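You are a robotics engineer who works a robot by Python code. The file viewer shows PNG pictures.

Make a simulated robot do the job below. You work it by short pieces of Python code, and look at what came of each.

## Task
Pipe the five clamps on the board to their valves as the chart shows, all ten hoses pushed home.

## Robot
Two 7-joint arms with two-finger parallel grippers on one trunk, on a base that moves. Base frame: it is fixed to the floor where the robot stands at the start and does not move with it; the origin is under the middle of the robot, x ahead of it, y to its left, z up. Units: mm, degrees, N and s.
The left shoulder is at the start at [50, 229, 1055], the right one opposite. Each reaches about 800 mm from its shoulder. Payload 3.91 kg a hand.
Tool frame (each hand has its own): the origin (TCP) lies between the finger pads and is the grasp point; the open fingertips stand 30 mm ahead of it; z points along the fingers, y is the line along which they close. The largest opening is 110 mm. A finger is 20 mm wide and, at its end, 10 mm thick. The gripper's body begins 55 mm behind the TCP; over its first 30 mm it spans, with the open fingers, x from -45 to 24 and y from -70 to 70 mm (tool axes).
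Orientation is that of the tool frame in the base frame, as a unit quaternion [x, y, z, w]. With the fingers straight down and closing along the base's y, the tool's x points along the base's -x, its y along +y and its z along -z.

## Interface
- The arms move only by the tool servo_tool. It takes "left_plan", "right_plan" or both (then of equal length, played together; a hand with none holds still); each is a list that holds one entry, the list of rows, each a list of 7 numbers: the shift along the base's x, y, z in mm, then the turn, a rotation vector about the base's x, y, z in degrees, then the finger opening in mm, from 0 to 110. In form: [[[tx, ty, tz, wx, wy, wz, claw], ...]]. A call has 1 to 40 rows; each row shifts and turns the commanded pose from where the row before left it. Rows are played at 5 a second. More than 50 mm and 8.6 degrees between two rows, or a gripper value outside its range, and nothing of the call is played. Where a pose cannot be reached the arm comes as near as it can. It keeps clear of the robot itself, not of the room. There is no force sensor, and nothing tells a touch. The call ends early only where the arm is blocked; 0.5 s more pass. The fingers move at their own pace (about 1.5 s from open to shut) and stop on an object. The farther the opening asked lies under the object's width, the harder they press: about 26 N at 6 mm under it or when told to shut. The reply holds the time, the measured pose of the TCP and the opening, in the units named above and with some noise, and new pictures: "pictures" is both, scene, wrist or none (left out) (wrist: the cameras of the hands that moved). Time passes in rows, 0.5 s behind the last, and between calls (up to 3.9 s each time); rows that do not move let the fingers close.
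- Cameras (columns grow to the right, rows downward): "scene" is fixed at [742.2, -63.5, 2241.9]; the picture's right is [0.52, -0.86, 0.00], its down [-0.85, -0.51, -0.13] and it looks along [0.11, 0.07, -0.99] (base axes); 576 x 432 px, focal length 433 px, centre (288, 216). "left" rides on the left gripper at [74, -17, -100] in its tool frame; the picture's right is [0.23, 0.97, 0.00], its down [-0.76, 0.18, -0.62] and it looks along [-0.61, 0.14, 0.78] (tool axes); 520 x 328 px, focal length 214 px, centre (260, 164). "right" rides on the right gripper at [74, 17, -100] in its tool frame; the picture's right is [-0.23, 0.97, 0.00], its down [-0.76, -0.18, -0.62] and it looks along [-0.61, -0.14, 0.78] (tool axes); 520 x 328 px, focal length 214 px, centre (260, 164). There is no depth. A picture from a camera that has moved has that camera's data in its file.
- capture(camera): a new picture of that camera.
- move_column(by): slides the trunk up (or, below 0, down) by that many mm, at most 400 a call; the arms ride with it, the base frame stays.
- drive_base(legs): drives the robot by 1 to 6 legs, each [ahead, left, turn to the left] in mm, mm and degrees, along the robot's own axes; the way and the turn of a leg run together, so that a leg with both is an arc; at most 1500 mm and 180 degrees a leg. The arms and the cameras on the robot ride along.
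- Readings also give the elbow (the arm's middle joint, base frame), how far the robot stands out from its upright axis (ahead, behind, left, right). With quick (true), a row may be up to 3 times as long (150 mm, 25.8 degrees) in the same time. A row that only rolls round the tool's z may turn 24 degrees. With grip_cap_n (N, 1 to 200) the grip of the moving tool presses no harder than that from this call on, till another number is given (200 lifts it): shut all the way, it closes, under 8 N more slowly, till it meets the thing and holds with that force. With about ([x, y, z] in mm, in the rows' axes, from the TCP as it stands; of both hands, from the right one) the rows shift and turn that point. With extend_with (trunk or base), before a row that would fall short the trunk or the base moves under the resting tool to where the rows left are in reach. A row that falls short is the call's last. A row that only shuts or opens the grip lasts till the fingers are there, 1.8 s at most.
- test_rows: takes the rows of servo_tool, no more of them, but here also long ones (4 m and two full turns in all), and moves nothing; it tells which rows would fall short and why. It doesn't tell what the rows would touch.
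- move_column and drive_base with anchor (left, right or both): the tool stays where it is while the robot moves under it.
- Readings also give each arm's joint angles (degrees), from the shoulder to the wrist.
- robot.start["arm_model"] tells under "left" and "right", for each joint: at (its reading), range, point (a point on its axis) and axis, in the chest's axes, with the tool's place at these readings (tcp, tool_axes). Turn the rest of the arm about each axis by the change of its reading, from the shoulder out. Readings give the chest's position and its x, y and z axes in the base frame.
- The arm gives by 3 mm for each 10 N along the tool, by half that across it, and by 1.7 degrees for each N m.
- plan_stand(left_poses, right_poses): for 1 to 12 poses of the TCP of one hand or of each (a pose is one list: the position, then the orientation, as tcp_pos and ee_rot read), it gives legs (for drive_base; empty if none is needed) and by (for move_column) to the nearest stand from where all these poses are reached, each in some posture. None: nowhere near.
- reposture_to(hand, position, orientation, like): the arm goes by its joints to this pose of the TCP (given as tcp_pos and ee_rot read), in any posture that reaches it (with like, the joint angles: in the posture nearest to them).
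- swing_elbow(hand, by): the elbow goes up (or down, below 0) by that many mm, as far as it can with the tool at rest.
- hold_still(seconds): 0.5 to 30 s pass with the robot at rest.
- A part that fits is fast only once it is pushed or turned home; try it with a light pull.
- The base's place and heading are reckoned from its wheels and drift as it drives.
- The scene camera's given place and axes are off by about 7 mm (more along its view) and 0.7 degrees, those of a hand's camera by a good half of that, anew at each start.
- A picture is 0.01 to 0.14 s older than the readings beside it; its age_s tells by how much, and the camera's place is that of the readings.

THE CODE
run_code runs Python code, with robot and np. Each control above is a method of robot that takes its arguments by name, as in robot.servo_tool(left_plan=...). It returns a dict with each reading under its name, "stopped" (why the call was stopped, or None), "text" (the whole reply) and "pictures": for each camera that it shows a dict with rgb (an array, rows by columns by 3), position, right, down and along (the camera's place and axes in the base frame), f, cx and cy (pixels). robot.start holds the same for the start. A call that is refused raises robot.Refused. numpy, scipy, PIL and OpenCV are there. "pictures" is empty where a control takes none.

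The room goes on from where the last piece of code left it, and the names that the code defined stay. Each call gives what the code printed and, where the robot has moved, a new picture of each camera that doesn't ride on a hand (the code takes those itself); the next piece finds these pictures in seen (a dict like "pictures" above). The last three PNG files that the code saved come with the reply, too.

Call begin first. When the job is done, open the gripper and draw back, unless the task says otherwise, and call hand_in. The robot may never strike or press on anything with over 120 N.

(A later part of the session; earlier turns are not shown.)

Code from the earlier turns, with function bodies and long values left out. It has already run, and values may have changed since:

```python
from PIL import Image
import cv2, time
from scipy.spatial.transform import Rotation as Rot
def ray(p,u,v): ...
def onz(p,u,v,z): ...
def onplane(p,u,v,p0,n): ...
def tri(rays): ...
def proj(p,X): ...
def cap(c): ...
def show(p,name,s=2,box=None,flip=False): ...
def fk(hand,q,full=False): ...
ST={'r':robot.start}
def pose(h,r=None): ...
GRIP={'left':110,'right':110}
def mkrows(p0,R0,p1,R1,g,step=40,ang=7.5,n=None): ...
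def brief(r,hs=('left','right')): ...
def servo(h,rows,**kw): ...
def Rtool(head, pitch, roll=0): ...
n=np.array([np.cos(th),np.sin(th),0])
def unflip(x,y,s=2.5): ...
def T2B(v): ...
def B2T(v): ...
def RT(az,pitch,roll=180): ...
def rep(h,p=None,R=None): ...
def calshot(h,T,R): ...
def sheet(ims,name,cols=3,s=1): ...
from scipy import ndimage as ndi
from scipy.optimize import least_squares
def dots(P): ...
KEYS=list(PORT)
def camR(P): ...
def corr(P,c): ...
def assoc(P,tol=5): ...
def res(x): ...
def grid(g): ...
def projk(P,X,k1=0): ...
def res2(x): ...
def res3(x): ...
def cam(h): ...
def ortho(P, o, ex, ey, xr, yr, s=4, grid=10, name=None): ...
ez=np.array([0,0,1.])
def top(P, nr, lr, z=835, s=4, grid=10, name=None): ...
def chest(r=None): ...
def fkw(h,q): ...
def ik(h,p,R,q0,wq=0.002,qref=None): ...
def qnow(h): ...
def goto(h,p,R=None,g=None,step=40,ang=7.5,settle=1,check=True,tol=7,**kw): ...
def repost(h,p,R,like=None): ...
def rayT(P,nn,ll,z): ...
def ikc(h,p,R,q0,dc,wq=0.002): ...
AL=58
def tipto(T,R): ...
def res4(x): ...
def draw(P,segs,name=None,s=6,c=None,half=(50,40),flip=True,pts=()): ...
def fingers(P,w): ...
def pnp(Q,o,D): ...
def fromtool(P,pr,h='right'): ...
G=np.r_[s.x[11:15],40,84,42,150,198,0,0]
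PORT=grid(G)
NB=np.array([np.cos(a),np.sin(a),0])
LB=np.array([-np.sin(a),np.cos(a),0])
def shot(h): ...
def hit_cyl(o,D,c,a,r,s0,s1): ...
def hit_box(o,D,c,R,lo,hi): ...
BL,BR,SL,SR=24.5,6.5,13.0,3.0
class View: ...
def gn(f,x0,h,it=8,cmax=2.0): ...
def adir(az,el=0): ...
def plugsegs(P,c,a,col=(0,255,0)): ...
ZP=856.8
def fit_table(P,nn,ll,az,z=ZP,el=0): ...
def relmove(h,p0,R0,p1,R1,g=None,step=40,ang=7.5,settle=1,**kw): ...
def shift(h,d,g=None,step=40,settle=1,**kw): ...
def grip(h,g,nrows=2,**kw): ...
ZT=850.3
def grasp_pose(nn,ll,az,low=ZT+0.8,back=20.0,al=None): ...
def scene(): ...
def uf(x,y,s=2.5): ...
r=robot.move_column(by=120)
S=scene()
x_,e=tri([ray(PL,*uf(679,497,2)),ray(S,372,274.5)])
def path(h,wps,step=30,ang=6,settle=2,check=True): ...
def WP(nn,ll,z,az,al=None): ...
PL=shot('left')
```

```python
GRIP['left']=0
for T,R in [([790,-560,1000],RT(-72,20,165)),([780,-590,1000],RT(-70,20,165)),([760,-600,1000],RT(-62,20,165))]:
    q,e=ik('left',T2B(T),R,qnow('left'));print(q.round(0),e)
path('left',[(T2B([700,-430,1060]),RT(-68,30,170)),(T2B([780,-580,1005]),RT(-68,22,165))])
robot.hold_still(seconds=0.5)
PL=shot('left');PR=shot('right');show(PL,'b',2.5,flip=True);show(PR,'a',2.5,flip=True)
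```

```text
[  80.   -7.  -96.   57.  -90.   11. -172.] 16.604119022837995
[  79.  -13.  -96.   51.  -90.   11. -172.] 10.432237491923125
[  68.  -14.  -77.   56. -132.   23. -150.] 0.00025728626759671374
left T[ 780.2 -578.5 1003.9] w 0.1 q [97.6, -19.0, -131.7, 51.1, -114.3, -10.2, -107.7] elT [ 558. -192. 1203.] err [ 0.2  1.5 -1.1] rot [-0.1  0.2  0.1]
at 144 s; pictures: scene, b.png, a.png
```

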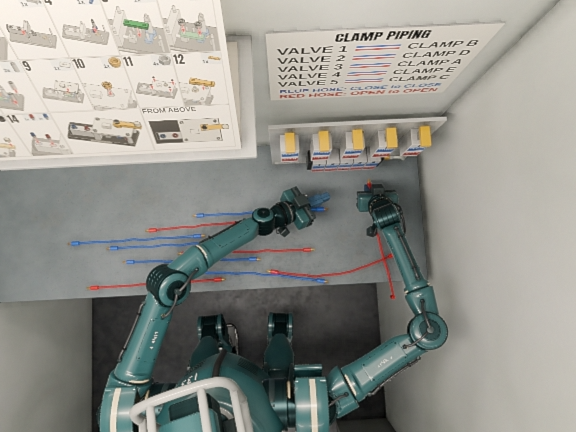

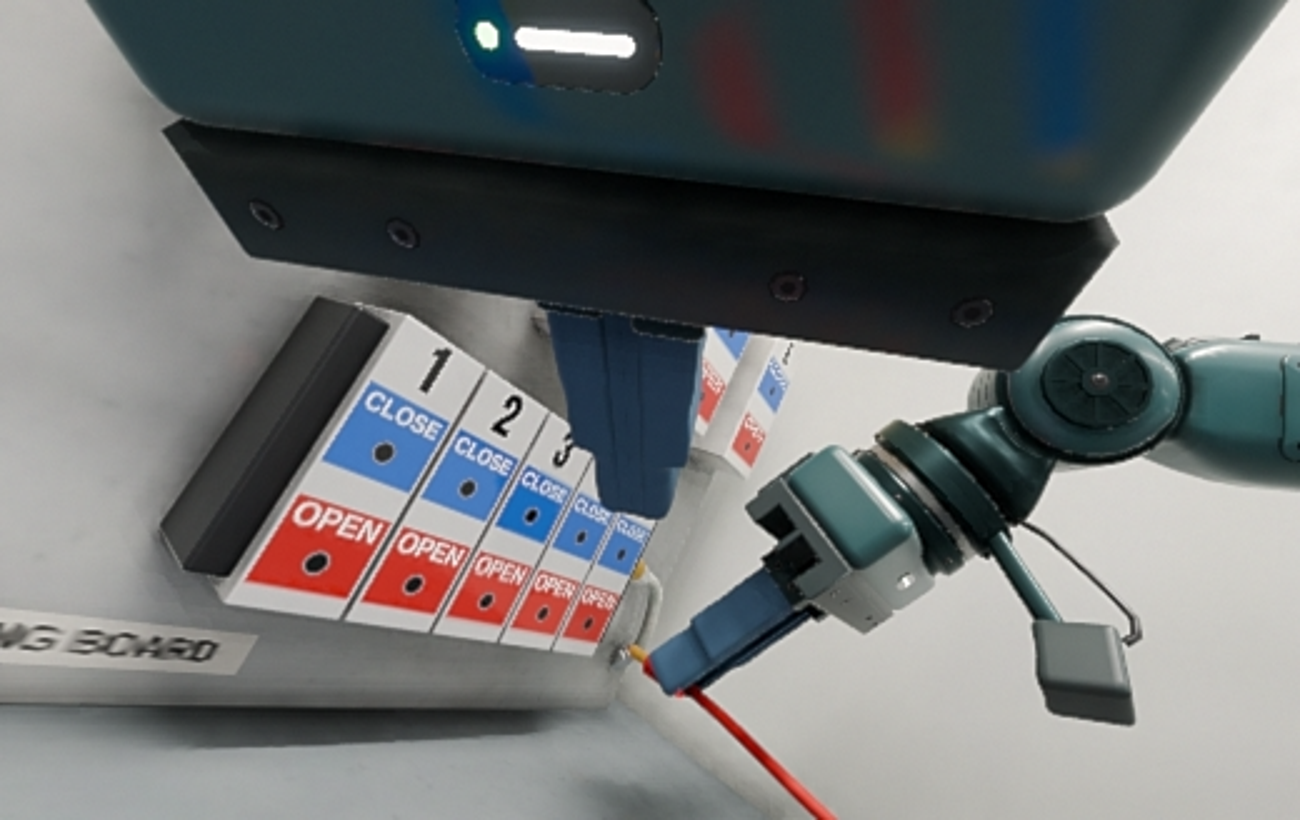

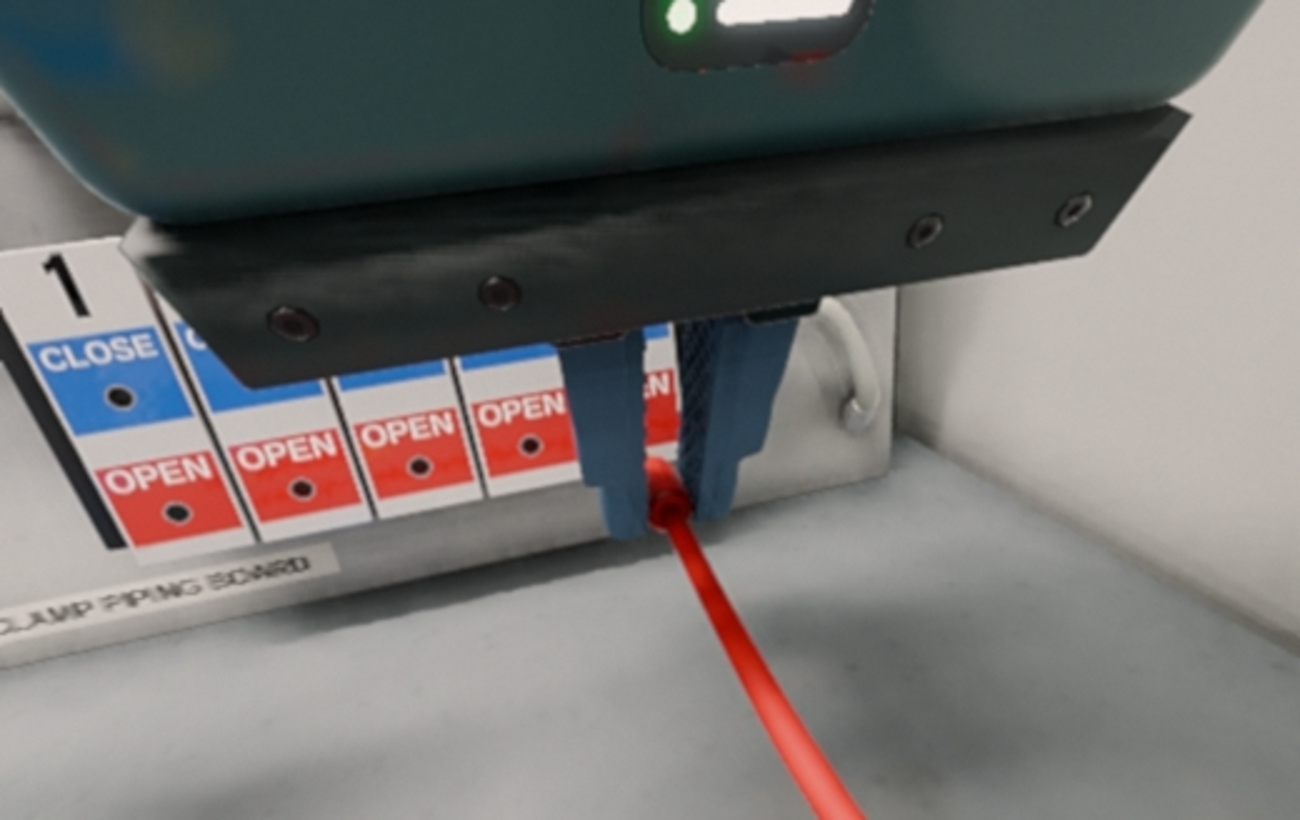

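```python
def register(P,tol=4,verbose=True,skip=()):
    # correct the pose of tool+camera by the holes seen; rigid correction about the TCP
    def ap(v):
        R=Rot.from_rotvec(np.radians(v[3:])).as_matrix();Q=dict(P);c=P['tp']
        Q['position']=c+R@(P['position']-c)+v[:3];Q['tp']=c+v[:3];Q['tR']=R@P['tR']
        for k in ('right','down','along'): Q[k]=R@P[k]
        return Q
    v=np.zeros(6);D=dots(P)
    for tl in (tol,1.5):
        Q=ap(v);o={}
        for k in KEYS:
            if k in skip or k in DONE: continue
            uv=proj(Q,PORT[k]);c=[(np.hypot(u-uv[0],w-uv[1]),u,w) for cc,u,w in D if cc==k[1]]
            if c and min(c)[0]<tl: o[k]=np.array(min(c)[1:])
        if not o: print('no holes');return P
        s=least_squares(lambda v:np.r_[(proj(ap(v),[PORT[k] for k in o])-np.array(list(o.values()))).ravel()/0.2,v[:3]/0.8,v[3:]/0.13],v,loss='soft_l1');v=s.x
    if verbose: print('reg',list(o),B2T(v[:3]),B2T(v[3:]),'rms px',round(float(np.sqrt(np.mean(s.fun[:-6]**2))*0.2),2))
    return ap(v)
DONE=set()
def inhand(x,p,R):
    # x: front-face centre in tool (x,y,z), pitch of the axis (deg between tool z and axis), yaw
    a=np.array([-np.sin(np.radians(x[3])),np.tan(np.radians(x[4])),np.cos(np.radians(x[3]))]);a/=np.linalg.norm(a)
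    return p+R@np.array(x[:3]),R@a
def fit_hand(PR,PL,x0,useR=True):
    p,R=PR['tp'],PR['tR'];w=13.0
    x=np.r_[x0,0,0,0]
    def shiftcam(v,d):  # extra offset of the left camera
        v.o=PL['position']+d
    for bl,marg in ((1.6,6),(0.75,4)):
        c,a=inhand(x,p,R)
        vr=View(PR,c,a,bl+0.2,(p,R,w),marg,srange=(-34,2));vl=View(PL,c,a,bl,(p,R,w),marg,ss=4,srange=(-34,14))
        def f(y):
            c,a=inhand(y,p,R)
            r=[vl.res(c,a),[(y[1]-x0[1])/0.15,(y[4]-x0[4])/0.15]]
            if useR: r.append(vr.res(c,a)*0.6)
            return np.concatenate(r)
        y,cs=gn(f,x[:5],[.4,.4,.4,1.2,1.2]);x[:5]=y
    return x[:5],cs
QL=register(PL);QR=register(PR)
X0=np.array([-11,0,36.2,58,0.])
t0=time.time();xh,cs=fit_hand(QR,QL,X0);print(xh,cs,time.time()-t0)
def overlay(QR,QL,xh,key=None,name='a'):
    c,a=inhand(xh,QR['tp'],QR['tR']);pts=[(PORT[k],(255,255,0)) for k in KEYS]
    ex=[] if key is None else [(np.array([PORT[key],PORT[key]-NB*60]),(0,255,255))]
    i1=draw(QR,plugsegs(QR,c,a)+ex,None,8,c=proj(QR,c-a*8),half=(32,32),pts=pts)
    i2=draw(QL,plugsegs(QL,c,a)+fingers(QR,13)+ex,None,8,c=proj(QL,c-a*2),half=(40,32),pts=pts)
    Image.fromarray(np.hstack([i1,i2])).save(name+'.png')
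overlay(QR,QL,xh,'5r')
```

```text
reg ['1r', '1b', '2r', '2b', '3r', '3b', '4r', '4b', '5r', '5b', 'Er'] [0.22 0.8  0.29] [0.07 0.03 0.04] rms px 0.17
reg ['1r', '2r', '3r', '4r'] [ 0.48  0.7  -0.32] [-0.03  0.01 -0.02] rms px 0.07
[-9.65 -0.13 36.84 60.16  0.46] 0.43676438074378127 11.559044599533081
at 144 s; pictures: a.png
```

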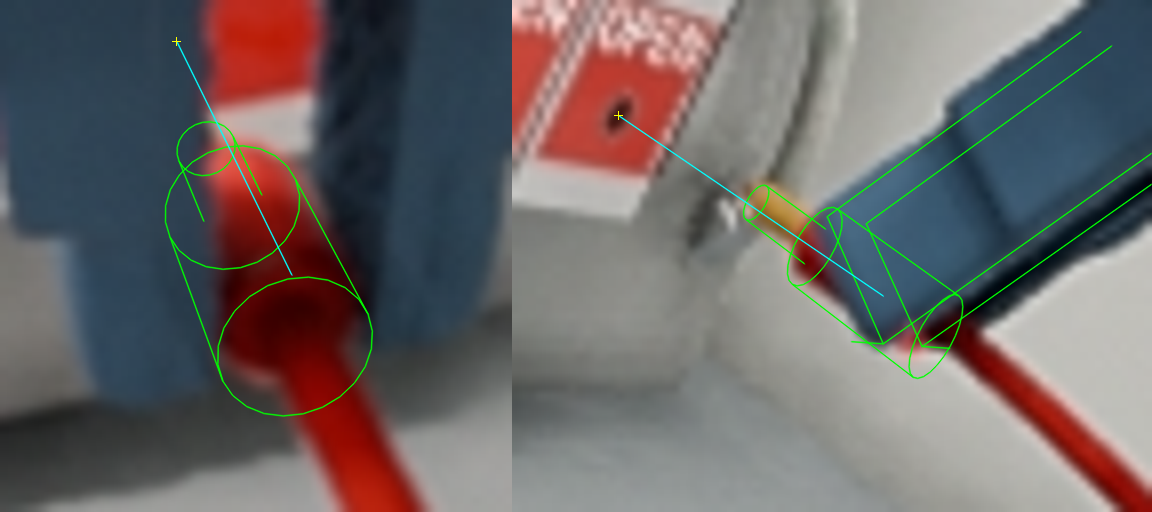

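```python
shift('right',-NB*30+LB*15);robot.hold_still(seconds=0.5)
PL=shot('left');PR=shot('right');QL=register(PL);QR=register(PR)
def side(QR,QL,xh=X0,s=12,xr=(-25,50),yr=(-18,22),grid=5):
    c,a=inhand(xh,QR['tp'],QR['tR']);up=np.cross(a,QR['tR'][:,1]);up*=np.sign(up[2])
    return ortho(QL,c,-a,up,xr,yr,s,grid),(c,a,up)
im,_=side(QR,QL);Image.fromarray(im).save('b.png')
xh,cs=fit_hand(QR,QL,X0,useR=False);print(xh,cs)
overlay(QR,QL,xh)
```

```text
reg ['1r', '1b', '2r', '2b', '3r', '3b', '4r', '4b', '5r', '5b', 'Er'] [1.08 0.45 0.43] [0.1  0.03 0.03] rms px 0.05
reg ['1r', '2r', '3r', '5r'] [ 0.66  0.7  -0.45] [-0.02  0.01  0.01] rms px 0.04
[-10.49  -0.91  36.65  61.05   0.01] 0.5047763528706823
at 145 s; pictures: scene, b.png, a.png
```

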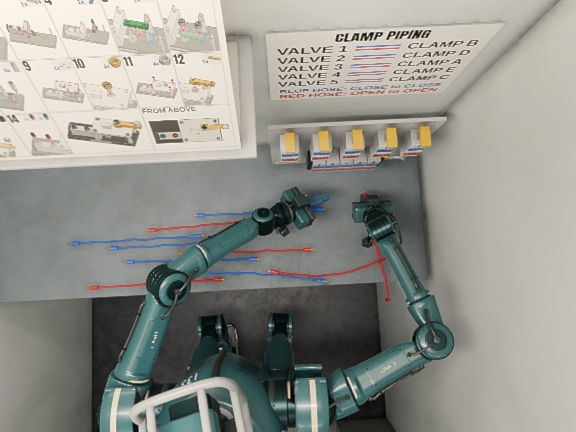

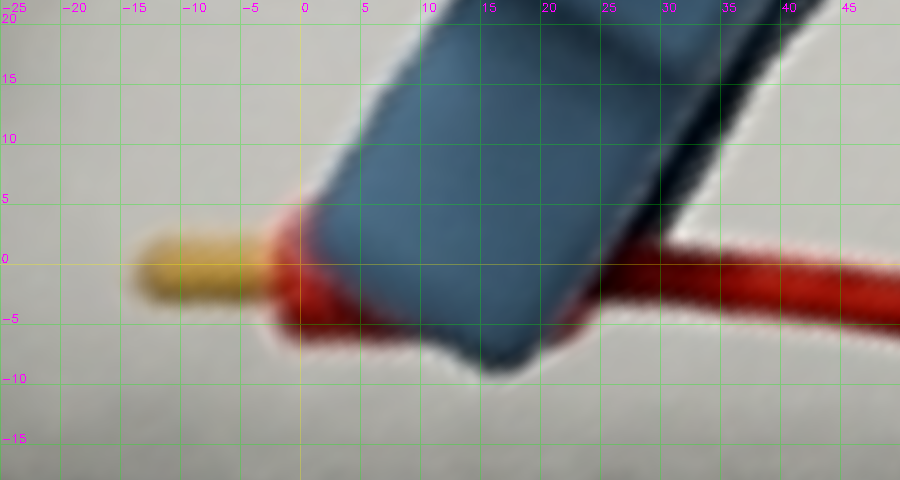

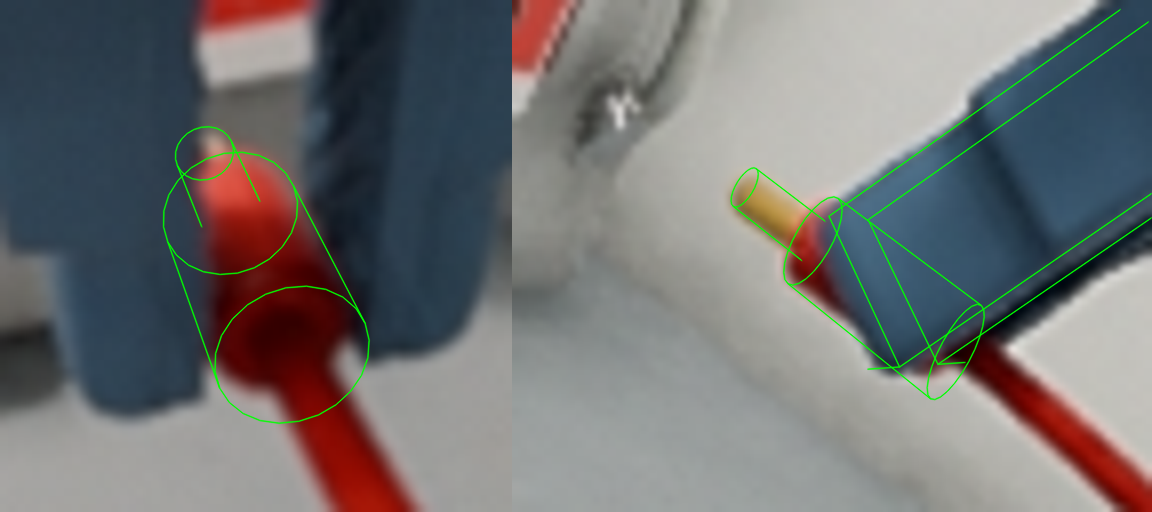

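```python
def own(QR,xh=X0,s=12,xr=(-20,20),yr=(-55,25),grid=5):
    c,a=inhand(xh,QR['tp'],QR['tR'])
    return ortho(QR,c,-QR['tR'][:,1],a,xr,yr,s,grid)
def prof(QL,c,ax,up,s0,s1,half=9):
    im=ortho(QL,c,-ax,up,(s0,s1),(-half,half),5,0).astype(float)
    ys=np.arange(half,-half,-0.2)-0.1
    pr=im.mean(1);bg=np.linspace(pr[:8].mean(0),pr[-8:].mean(0),len(ys))
    lin=lambda v:(v/255)**2.2
    return ys,np.abs(pr-bg).max(1)
def center(ys,d):
    m=d>0.5*d.max();k=np.argmax(d);lab,_=ndi.label(m);m=lab==lab[k]
    return float(ys[m].mean()),float(m.sum()*0.2)
def measure_side(QR,QL,xh=X0):
    c,a=inhand(xh,QR['tp'],QR['tR']);up=np.cross(a,QR['tR'][:,1]);up*=np.sign(up[2])
    return center(*prof(QL,c,a,up,-10,-5)),center(*prof(QL,c,a,up,33,37))
print(measure_side(QR,QL))
X1=X0.copy();X1[0]+=0.5*np.cos(np.radians(58));X1[2]+=0.5*np.sin(np.radians(58))
c,a=inhand(X1,QR['tp'],QR['tR'])
print([center(*prof(QR,c,a,-QR['tR'][:,1],s0,s0+4,8)) for s0 in (36,42,48)])
i2=own(QR,X1,8);i1=draw(QR,plugsegs(QR,c,a),None,10,c=proj(QR,c-a*8),half=(32,32))
Image.fromarray(np.hstack([i1,i2])).save('a.png')
```

```text
((-0.9999999999999649, 4.800000000000001), (-1.599999999999963, 4.800000000000001))
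[(0.7999999999999935, 5.2), (0.9999999999999939, 5.2), (1.199999999999994, 5.2)]
at 145 s; pictures: a.png
```

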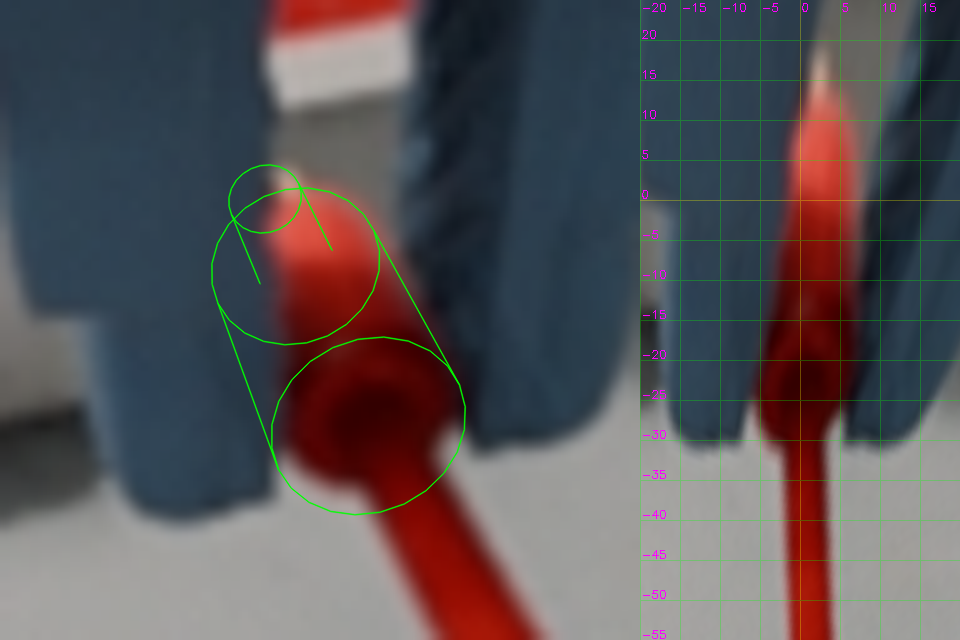

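```python
def xoff(dz,dp=0,x0=X0,ds=0,dy=0):
    # plug shifted by dz upwards (normal to its axis), ds forwards, pitch dp
    x=np.array(x0,float);b=np.radians(x[3]);x[0]+=-dz*np.cos(b)-ds*np.sin(b);x[2]+=-dz*np.sin(b)+ds*np.cos(b);x[3]+=dp;x[1]+=dy;return x
def ins_pose(key,xh,gap):
    R=RT(G[3],xh[3]);c=PORT[key]-NB*(SL+gap)
    return c-R@xh[:3],R
def look(key,xh,name='a',verbose=False):
    PL=shot('left');PR=shot('right');QL=register(PL,verbose=verbose,skip=[key]);QR=register(PR,verbose=verbose,skip=[key])
    c,a=inhand(xh,QR['tp'],QR['tR']);d=c+a*SL-PORT[key]
    print(key,'tip rel port: depth %.1f left %.1f up %.1f'%(d@NB,d@LB,d[2]),'axis yaw %.1f pitch %.1f'%(np.degrees(a@LB),np.degrees(a[2])))
    if name:
        i1=draw(QR,plugsegs(QR,c,a)+[(np.array([PORT[key],PORT[key]-NB*60]),(0,255,255))],None,6,c=proj(QR,c-a*8),half=(30,30),pts=[(PORT[key],(255,255,0))])
        i2=ortho(QL,PORT[key],-NB,ez,(-15,60),(-18,18),10,5)
        Image.fromarray(np.hstack([i1,i2])).save(name+'.png')
    return QR,QL,d
xh=xoff(-0.7)
p,R=ins_pose('5r',xh,4)
relmove('right',QR['tp'],QR['tR'],p,R,step=12,settle=2)
QR,QL,d=look('5r',xh,verbose=True)
```

```text
reg ['1r', '1b', '2r', '2b', '3r', '3b', '4r'] [1.57 0.46 0.17] [ 0.09 -0.   -0.  ] rms px 0.23
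reg ['1r', '1b', '2r', '2b', '3r', '4r'] [-0.18  0.45  0.41] [ 0.06 -0.06 -0.06] rms px 0.16
5r tip rel port: depth -3.6 left 0.2 up -0.3 axis yaw -0.2 pitch -0.0
at 147 s; pictures: scene, a.png
```

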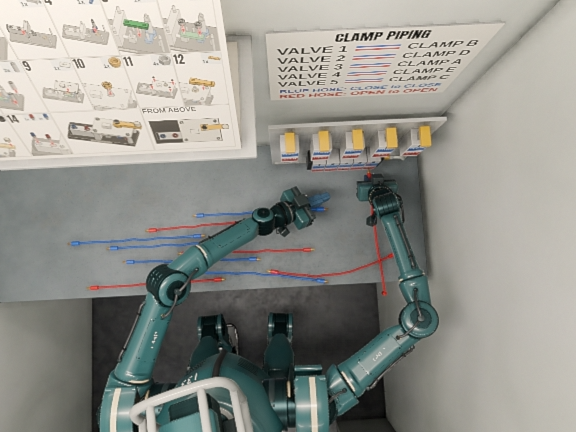

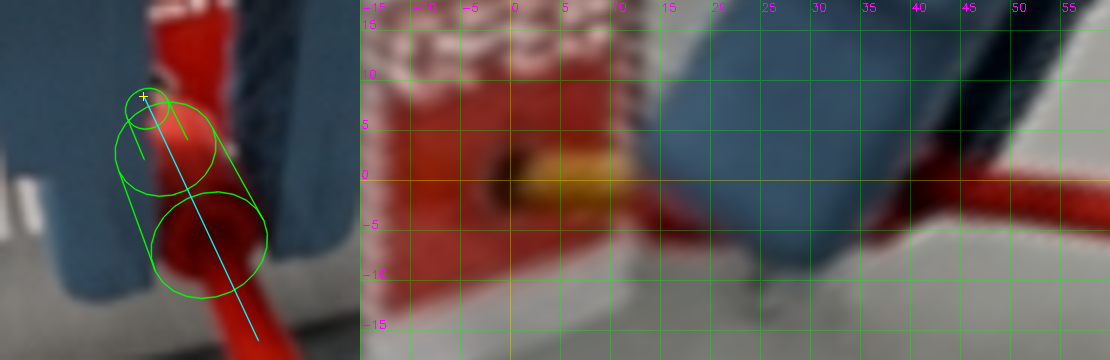

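```python
shift('right',NB*10-LB*d.dot(LB)-ez*d[2]*0.5,step=2.5)
QR,QL,d=look('5r',xh,'a')
shift('right',NB*6,step=2)
QR,QL,d=look('5r',xh,'b');rep('right')
```

```text
5r tip rel port: depth 5.5 left 0.1 up 0.4 axis yaw 0.1 pitch -0.1
5r tip rel port: depth 7.2 left 0.2 up 0.4 axis yaw 0.2 pitch -0.7
right T[ 850.2 -741.8  949.6] w 11.6 q [90.5, 54.9, -104.1, 66.2, 89.2, -46.9, 12.4] elT [ 464. -775. 1175.]
at 149 s; pictures: scene, a.png, b.png
```

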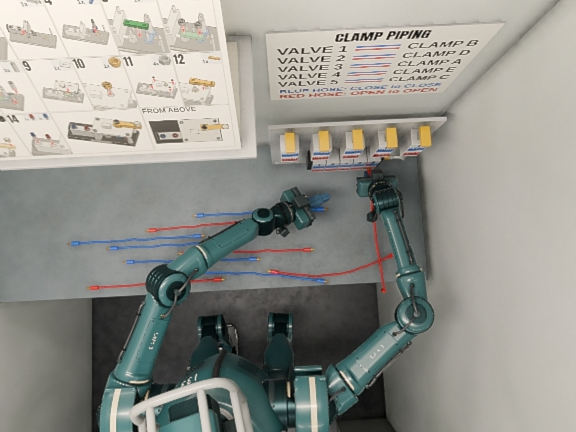

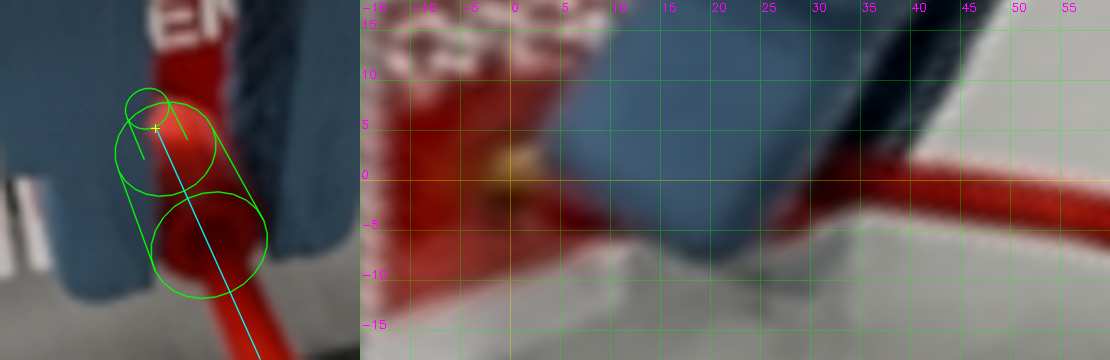

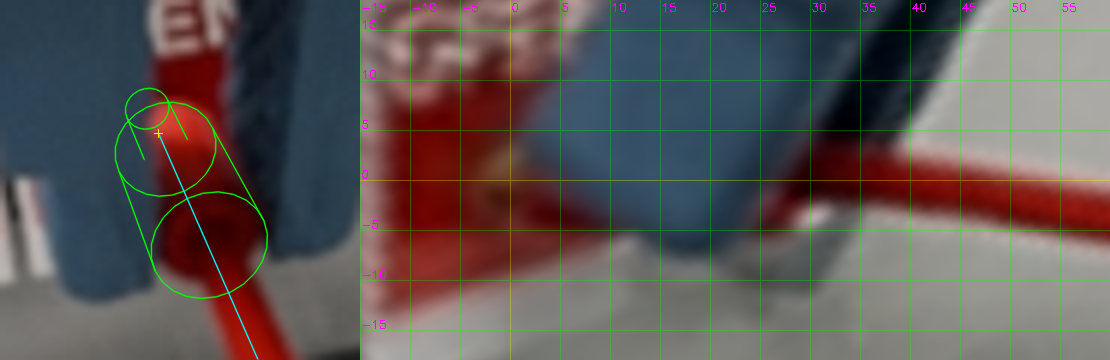

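```python
shift('right',-ez*1.2,step=2)
QR,QL,d=look('5r',xh,None)
shift('right',NB*3-ez*0.8,step=1.5)
QR,QL,d=look('5r',xh,'a');rep('right')
```

```text
5r tip rel port: depth 7.5 left 0.2 up 0.3 axis yaw 0.2 pitch -0.6
5r tip rel port: depth 11.1 left 0.3 up 0.3 axis yaw 0.0 pitch -0.3
right T[ 854.8 -742.7  949.5] w 11.6 q [90.2, 54.1, -104.9, 65.1, 89.7, -45.7, 12.3] elT [ 463. -772. 1177.]
at 151 s; pictures: scene, a.png
```

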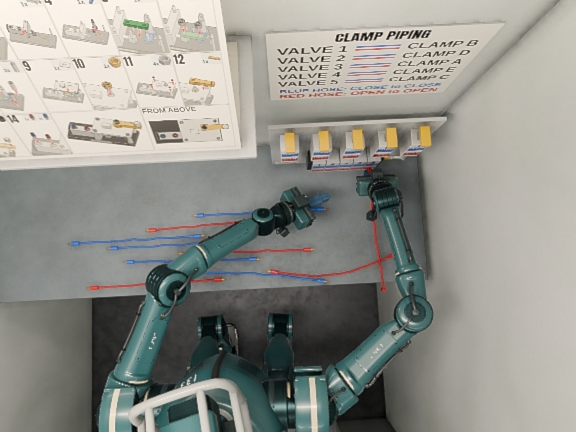

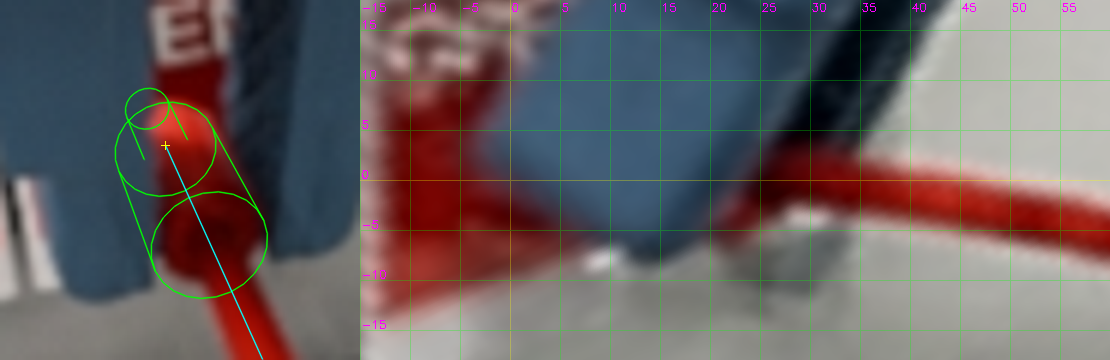

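```python
shift('right',NB*2.5,step=1.5)
QR,QL,d=look('5r',xh,None)
shift('right',NB*2-ez*0.5,step=1.5)
QR,QL,d=look('5r',xh,'a');rep('right')
```

```text
5r tip rel port: depth 12.7 left 0.6 up 0.2 axis yaw 0.1 pitch -0.4
5r tip rel port: depth 11.9 left -0.2 up 0.1 axis yaw -0.0 pitch -0.7
right T[ 855.6 -742.1  949.8] w 11.6 q [89.9, 53.2, -104.6, 63.6, 90.5, -46.3, 11.3] elT [ 467. -771. 1175.]
at 152 s; pictures: scene, a.png
```

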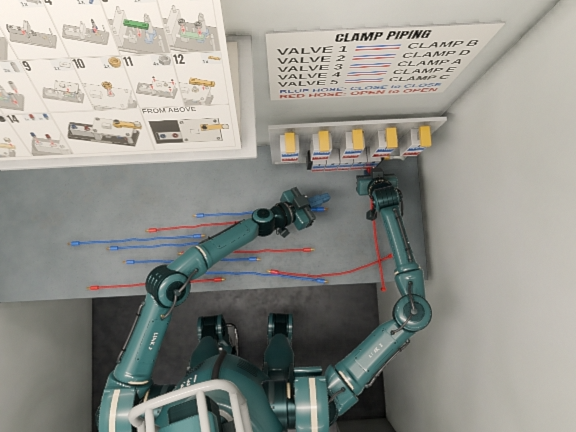

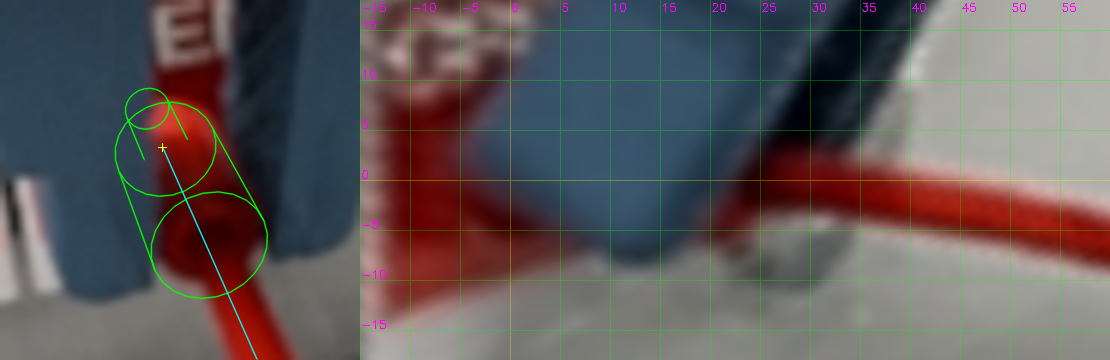

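```python
shift('right',-NB*7.5+ez*2.5,step=3)
QR,QL,d=look('5r',xh,None)
shift('right',-NB*2.5+ez*0.8,step=2)
QR,QL,d=look('5r',xh,None)
shift('right',NB*2.5-ez*0.8,step=2)
grip('right',24,2)
QR,QL,d=look('5r',xh,None);rep('right')
shift('right',-QR['tR'][:,2]*40,step=15)
PL=shot('left');PR=shot('right');QL=register(PL);QR=register(PR)
i2=ortho(QL,PORT['5r'],-NB,ez,(-15,60),(-18,18),10,5)
i1=draw(QR,plugsegs(QR,PORT['5r'],NB),None,6,half=(30,30))
Image.fromarray(np.hstack([i1,i2])).save('a.png');show(PL,'b',2,flip=True)
```

```text
5r tip rel port: depth 13.0 left 0.7 up -0.3 axis yaw 0.1 pitch -0.4
5r tip rel port: depth 11.7 left -0.1 up 0.5 axis yaw 0.0 pitch 0.1
5r tip rel port: depth 11.9 left 0.1 up 1.7 axis yaw -0.1 pitch -0.0
right T[ 854.4 -742.3  950.2] w 23.6 q [90.1, 54.3, -104.5, 65.5, 89.0, -45.6, 12.8] elT [ 463. -770. 1177.]
reg ['1r', '1b', '2r', '2b', '3r', '3b', '4r', '4b'] [ 0.27  0.56 -0.44] [-0.05  0.    0.11] rms px 0.2
reg ['1b', '2r', '2b', '3r', '3b', '4r', '4b', '5b'] [-0.69  0.01  0.09] [ 0.16 -0.1  -0.01] rms px 0.47
at 157 s; pictures: scene, a.png, b.png
```

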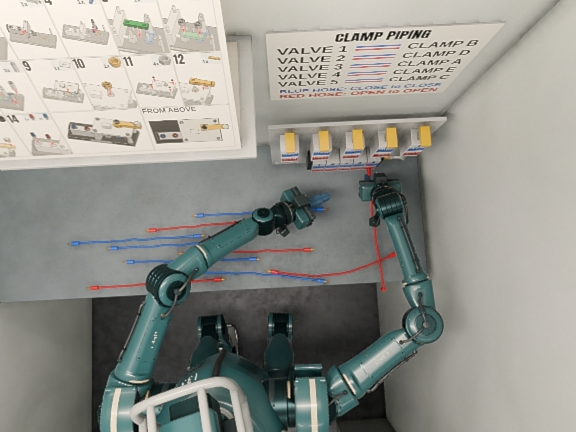

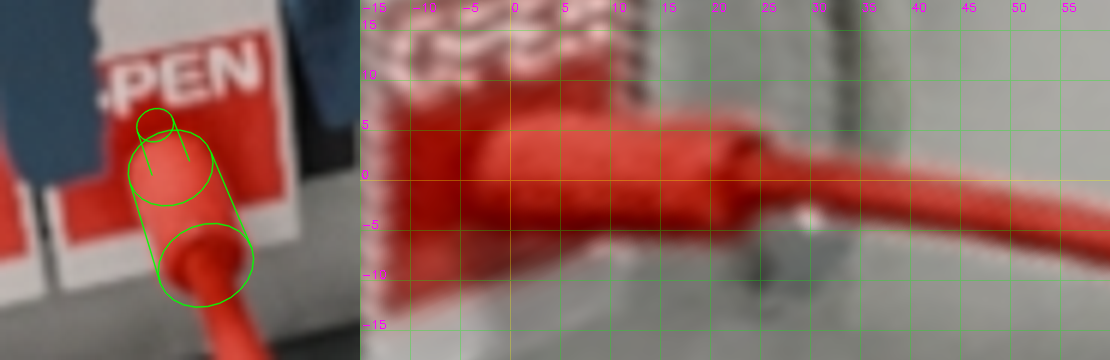

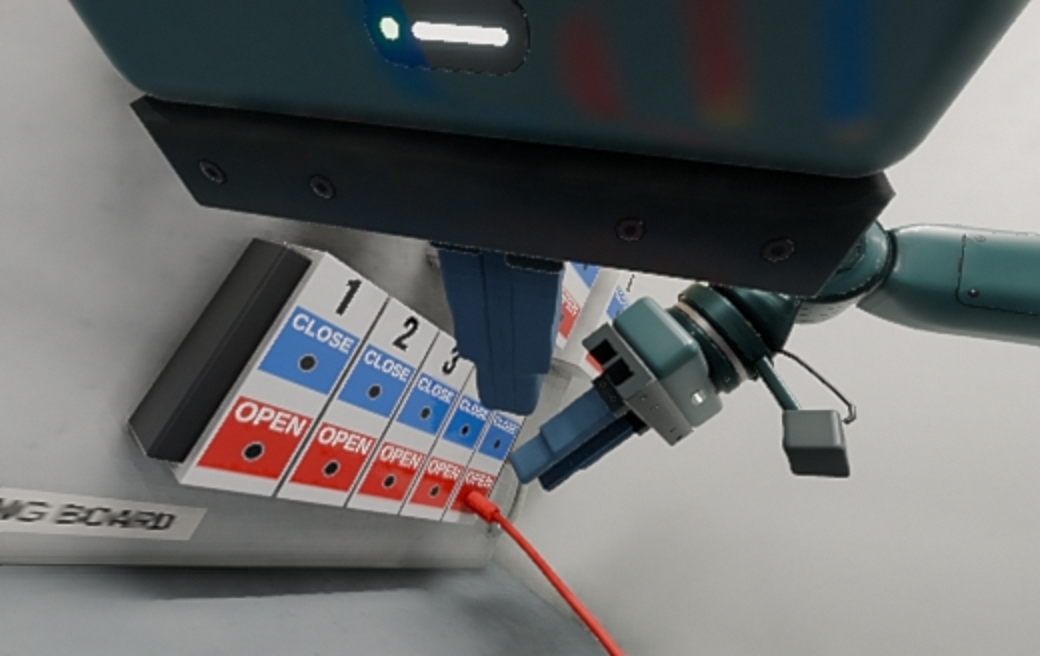

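```python
DONE.add('5r')
path('left',[(T2B([700,-430,1060]),RT(-68,30,170)),(T2B([560,-400,1020]),RT(-80,35,165))])
path('right',[WP(760,-720,1050,0),WP(740,-640,1100,30)])
PL=shot('left');show(PL,'b',2.5,flip=True)
S=scene();top(S,(440,940),(-940,-140),857,1.6,50,'a');
```

```text
left T[ 560.6 -402.  1020.4] w 0.1 q [99.0, 25.0, -108.7, 124.9, -132.3, 25.2, -116.0] elT [ 559.   38. 1216.] err [ 0.6 -2.   0.4] rot [-0.1 -0.2  0.1]
right T[ 726.2 -651.2 1124.8] w 23.6 q [112.7, 72.0, -96.9, 100.0, 100.8, -71.1, -1.9] elT [ 373. -821. 1213.] err [ 0.  -3.2 -0.6] rot [ 0.4 -0.   0.1]
at 162 s; pictures: scene, b.png, a.png
```

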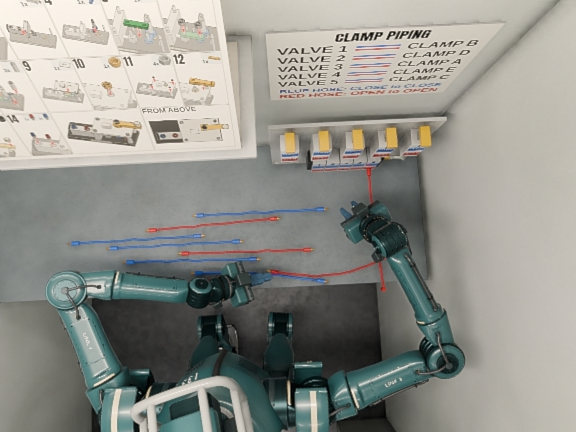

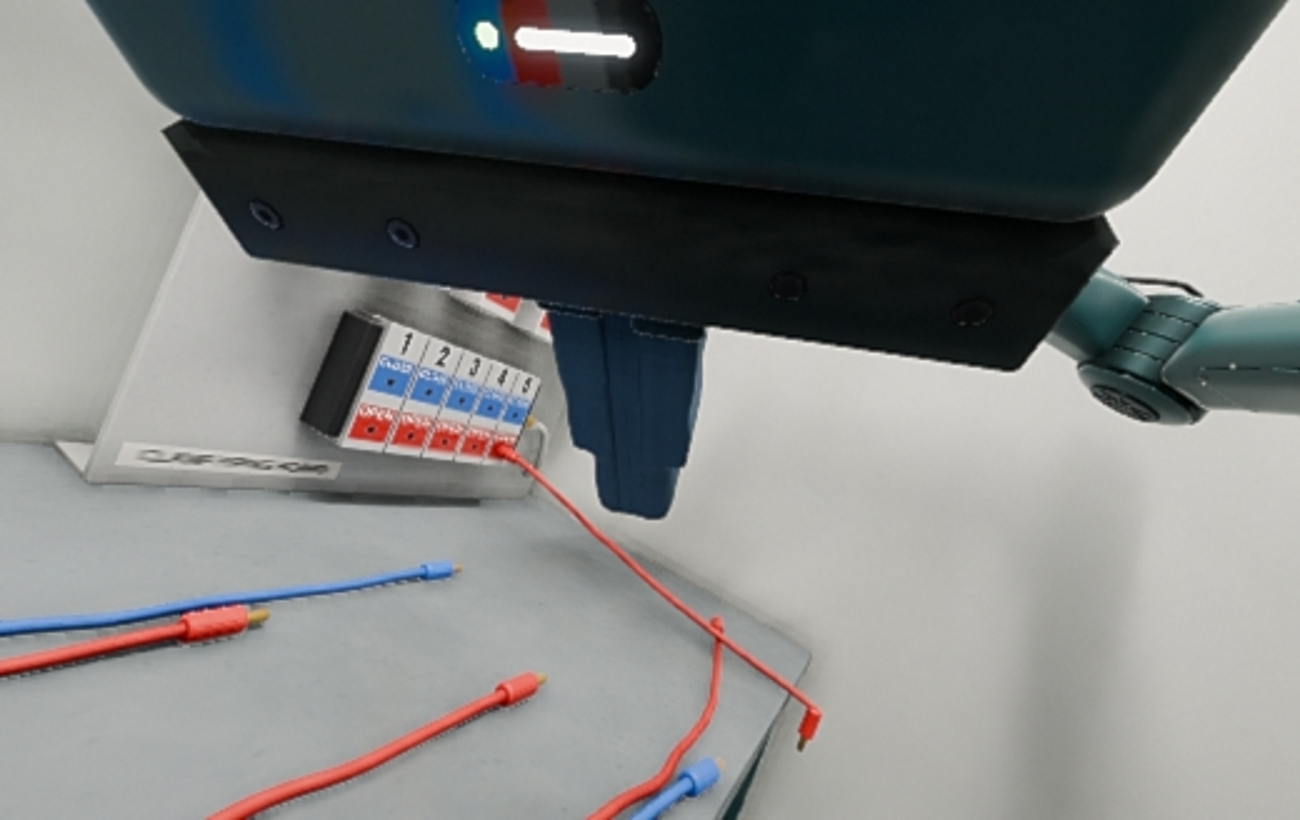

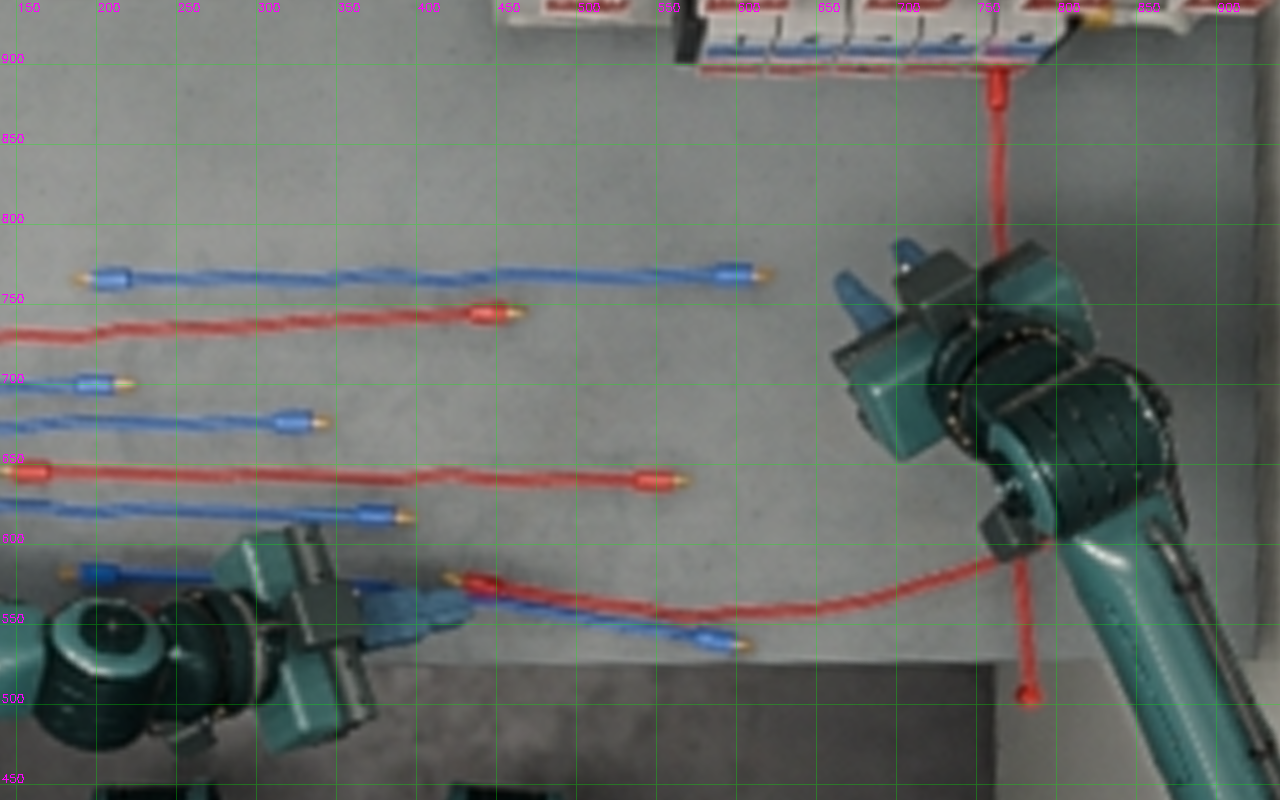

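```python
LPARK=(T2B([600,-130,1100]),RT(-55,40,170))
path('left',[LPARK])
def hover(nn,ll,az,h=32,g=32):
    p,R=grasp_pose(nn,ll,az);GRIP['right']=g
    return p+[0,0,h]-adir(az)*15,R
def findplug(nn,ll,az,name='a',z=ZP,el=0):
    P=shot('right');x,c,v=fit_table(P,nn,ll,az,z,el);print('plug',x,'cost',round(c,2))
    c_,a_=T2B([x[0],x[1],z]),adir(x[2],el)
    if name:
        im1=draw(P,plugsegs(P,c_,a_),None,6,half=(35,35));im2=ortho(P,c_,-np.cross(ez,adir(x[2])),adir(x[2]),(-50,50),(-75,30),4,10)
        Image.fromarray(np.hstack([im1,im2])).save(name+'.png')
    return P,x
p,R=hover(617,-831,-68)
path('right',[WP(700,-720,1050,-20),(p+[0,0,60],R),(p,R)],step=35,ang=7)
P,x=findplug(617,-831,-68)
```

```text
left T[ 598.  -131.2 1098.6] w 0.1 q [131.4, 80.4, -122.4, 138.1, -80.4, 40.8, -168.3] elT [ 333.  230. 1211.] err [-2.  -1.2 -1.4] rot [-0.3  0.1 -0.2]
right T[ 598.8 -791.3  914.6] w 31.6 q [89.3, 84.5, -109.1, 117.3, 48.9, -81.3, 109.2] elT [ 315. -838. 1168.] err [-2.3  0.4  0.8] rot [-0.1 -0.  -0.1]
plug [ 615.95 -823.77  -68.4 ] cost 0.27
at 168 s; pictures: scene, a.png
```

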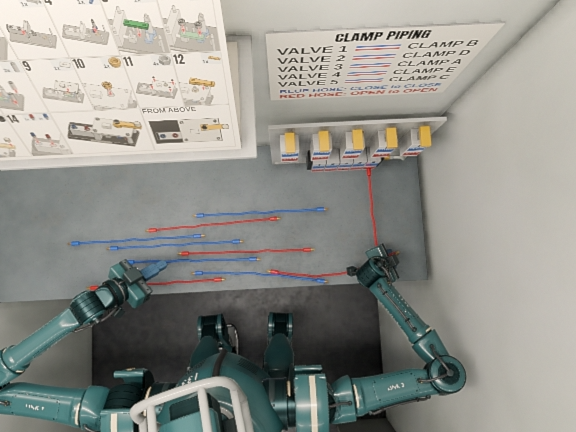

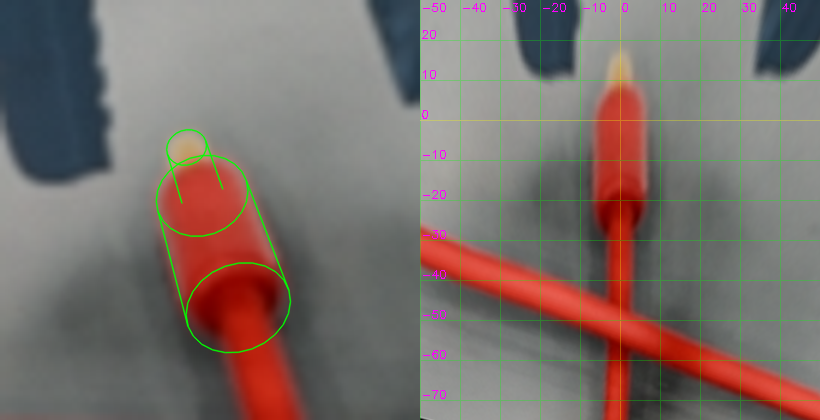

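```python
def take(P,x,g=30,low=ZT+0.8,z=ZP,name='a',refit=True):
    p,R=grasp_pose(*x,low=low)
    relmove('right',P['tp'],P['tR'],p+[0,0,14],R,g=g,step=20)
    P=shot('right')
    if refit:
        x2,c,v=fit_table(P,*x,z);print('refit',x2,round(c,2))
        if np.abs(x2-x).max()<4: x=x2
    p,R=grasp_pose(*x,low=low)
    relmove('right',P['tp'],P['tR'],p,R,step=7)
    P=shot('right');print('at grasp err',B2T(P['tp']-p))
    grip('right',0,2);print('width',ST['r']['right_width'])
    shift('right',[0,0,40],step=15)
    P=shot('right');c,a=inhand(X0,P['tp'],P['tR']);rep('right')
    if name: draw(P,plugsegs(P,c,a),name,5,c=proj(P,c-a*25),half=(50,45))
take(P,x)
```

```text
refit [ 616.36 -821.72  -68.53] 0.43
at grasp err [ 0.35  0.04 -1.17]
width 11.4
right T[ 607.6 -795.3  921.8] w 11.4 q [88.6, 84.0, -106.7, 115.8, 50.1, -82.0, 108.0] elT [ 319. -839. 1171.]
at 172 s; pictures: scene, a.png
```

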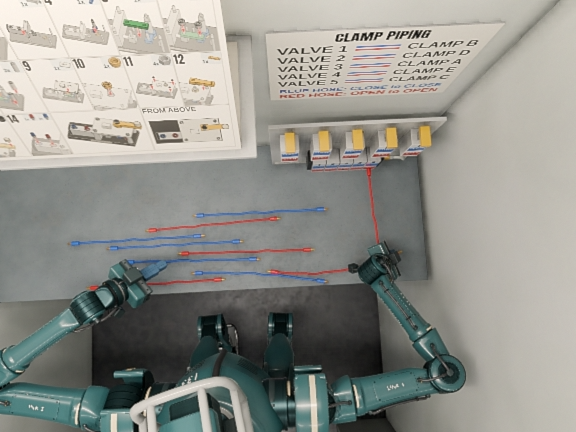

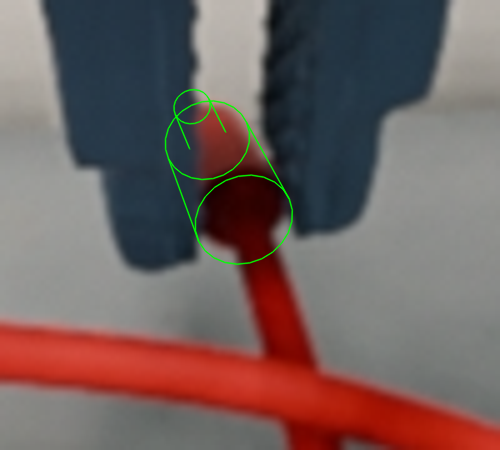

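```python
path('left',[(T2B([600,-330,1100]),RT(-72,30,165))])
path('right',[WP(660,-810,1060,-55)],step=15)
PL1=shot('left')
path('right',[WP(690,-810,1280,-40)],step=15,settle=5)
PL=shot('left');sheet([PL1['rgb'][::-1,::-1],PL['rgb'][::-1,::-1]],'b',2,1.5)
```

```text
left T[ 602.  -328.7 1101. ] w 0.1 q [114.4, 41.1, -111.3, 129.4, -112.9, 19.0, -125.9] elT [ 503.  114. 1270.] err [2.  1.3 1. ] rot [0.3 0.2 0.2]
right T[ 650.5 -798.1 1086.6] w 11.4 q [101.6, 82.6, -88.9, 110.6, 64.2, -96.0, 78.4] elT [ 322. -836. 1187.] err [-0.4 -1.2  1.2] rot [ 0.2  0.1 -0.2]
right T[ 677.5 -801.5 1306.4] w 11.4 q [125.5, 64.2, -82.0, 81.6, 71.5, -112.4, 46.1] elT [ 391. -804. 1266.] err [-0.3 -1.7  1. ] rot [-0.2  0.2 -0.2]
at 182 s; pictures: scene, b.png
```

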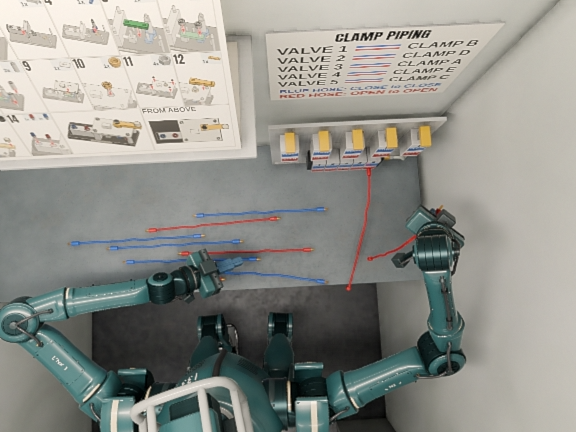

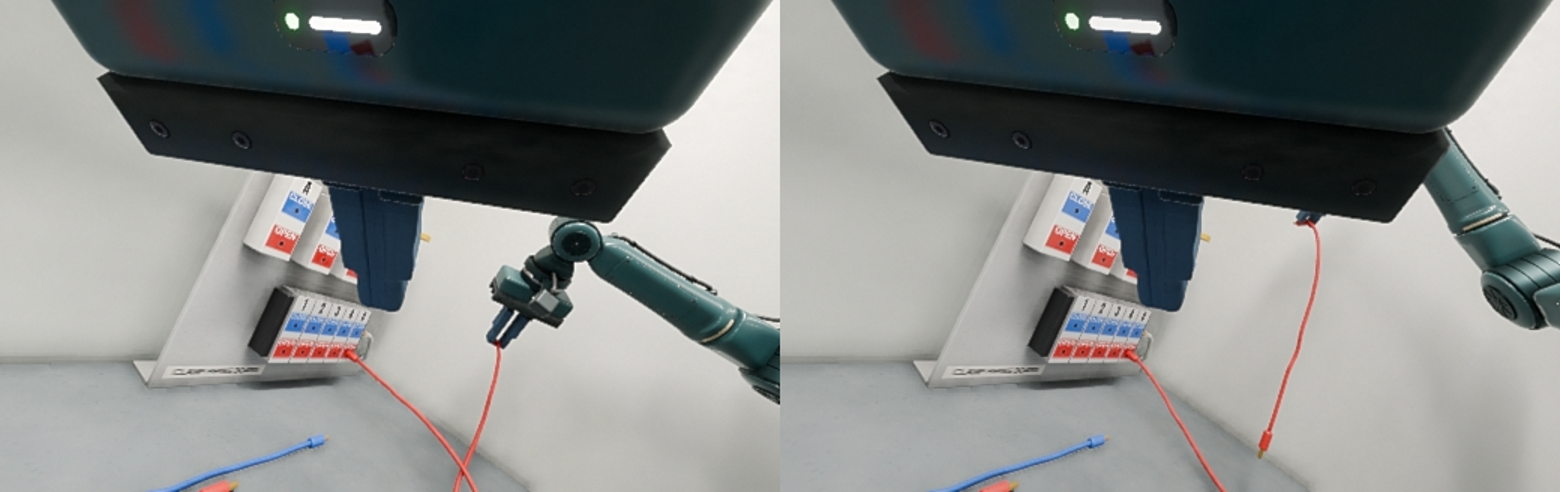

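```python
path('right',[WP(650,-680,1280,0)],step=20,ang=5,settle=6)
path('left',[(T2B([600,-300,1200]),RT(-80,15,165))])
PL=shot('left');show(PL,'b',2,flip=True);S=scene()
ortho(PL,T2B([0,-680,0]),-n,ez,(-750,-450),(820,1320),1.6,50,'a');
```

```text
right T[ 632.9 -679.2 1305. ] w 11.4 q [124.5, 68.9, -74.0, 100.8, 94.9, -107.4, 32.6] elT [ 370. -816. 1254.] err [-1.2  0.8 -0.4] rot [ 0.4 -0.1 -0.1]
left T[ 600.7 -300.5 1197.9] w 0.1 q [88.1, 52.0, -71.6, 126.7, -73.4, 29.4, -172.4] elT [ 481.  156. 1171.] err [ 0.7 -0.5 -2.1] rot [ 0.1 -0.1  0.1]
at 188 s; pictures: scene, b.png, a.png
```

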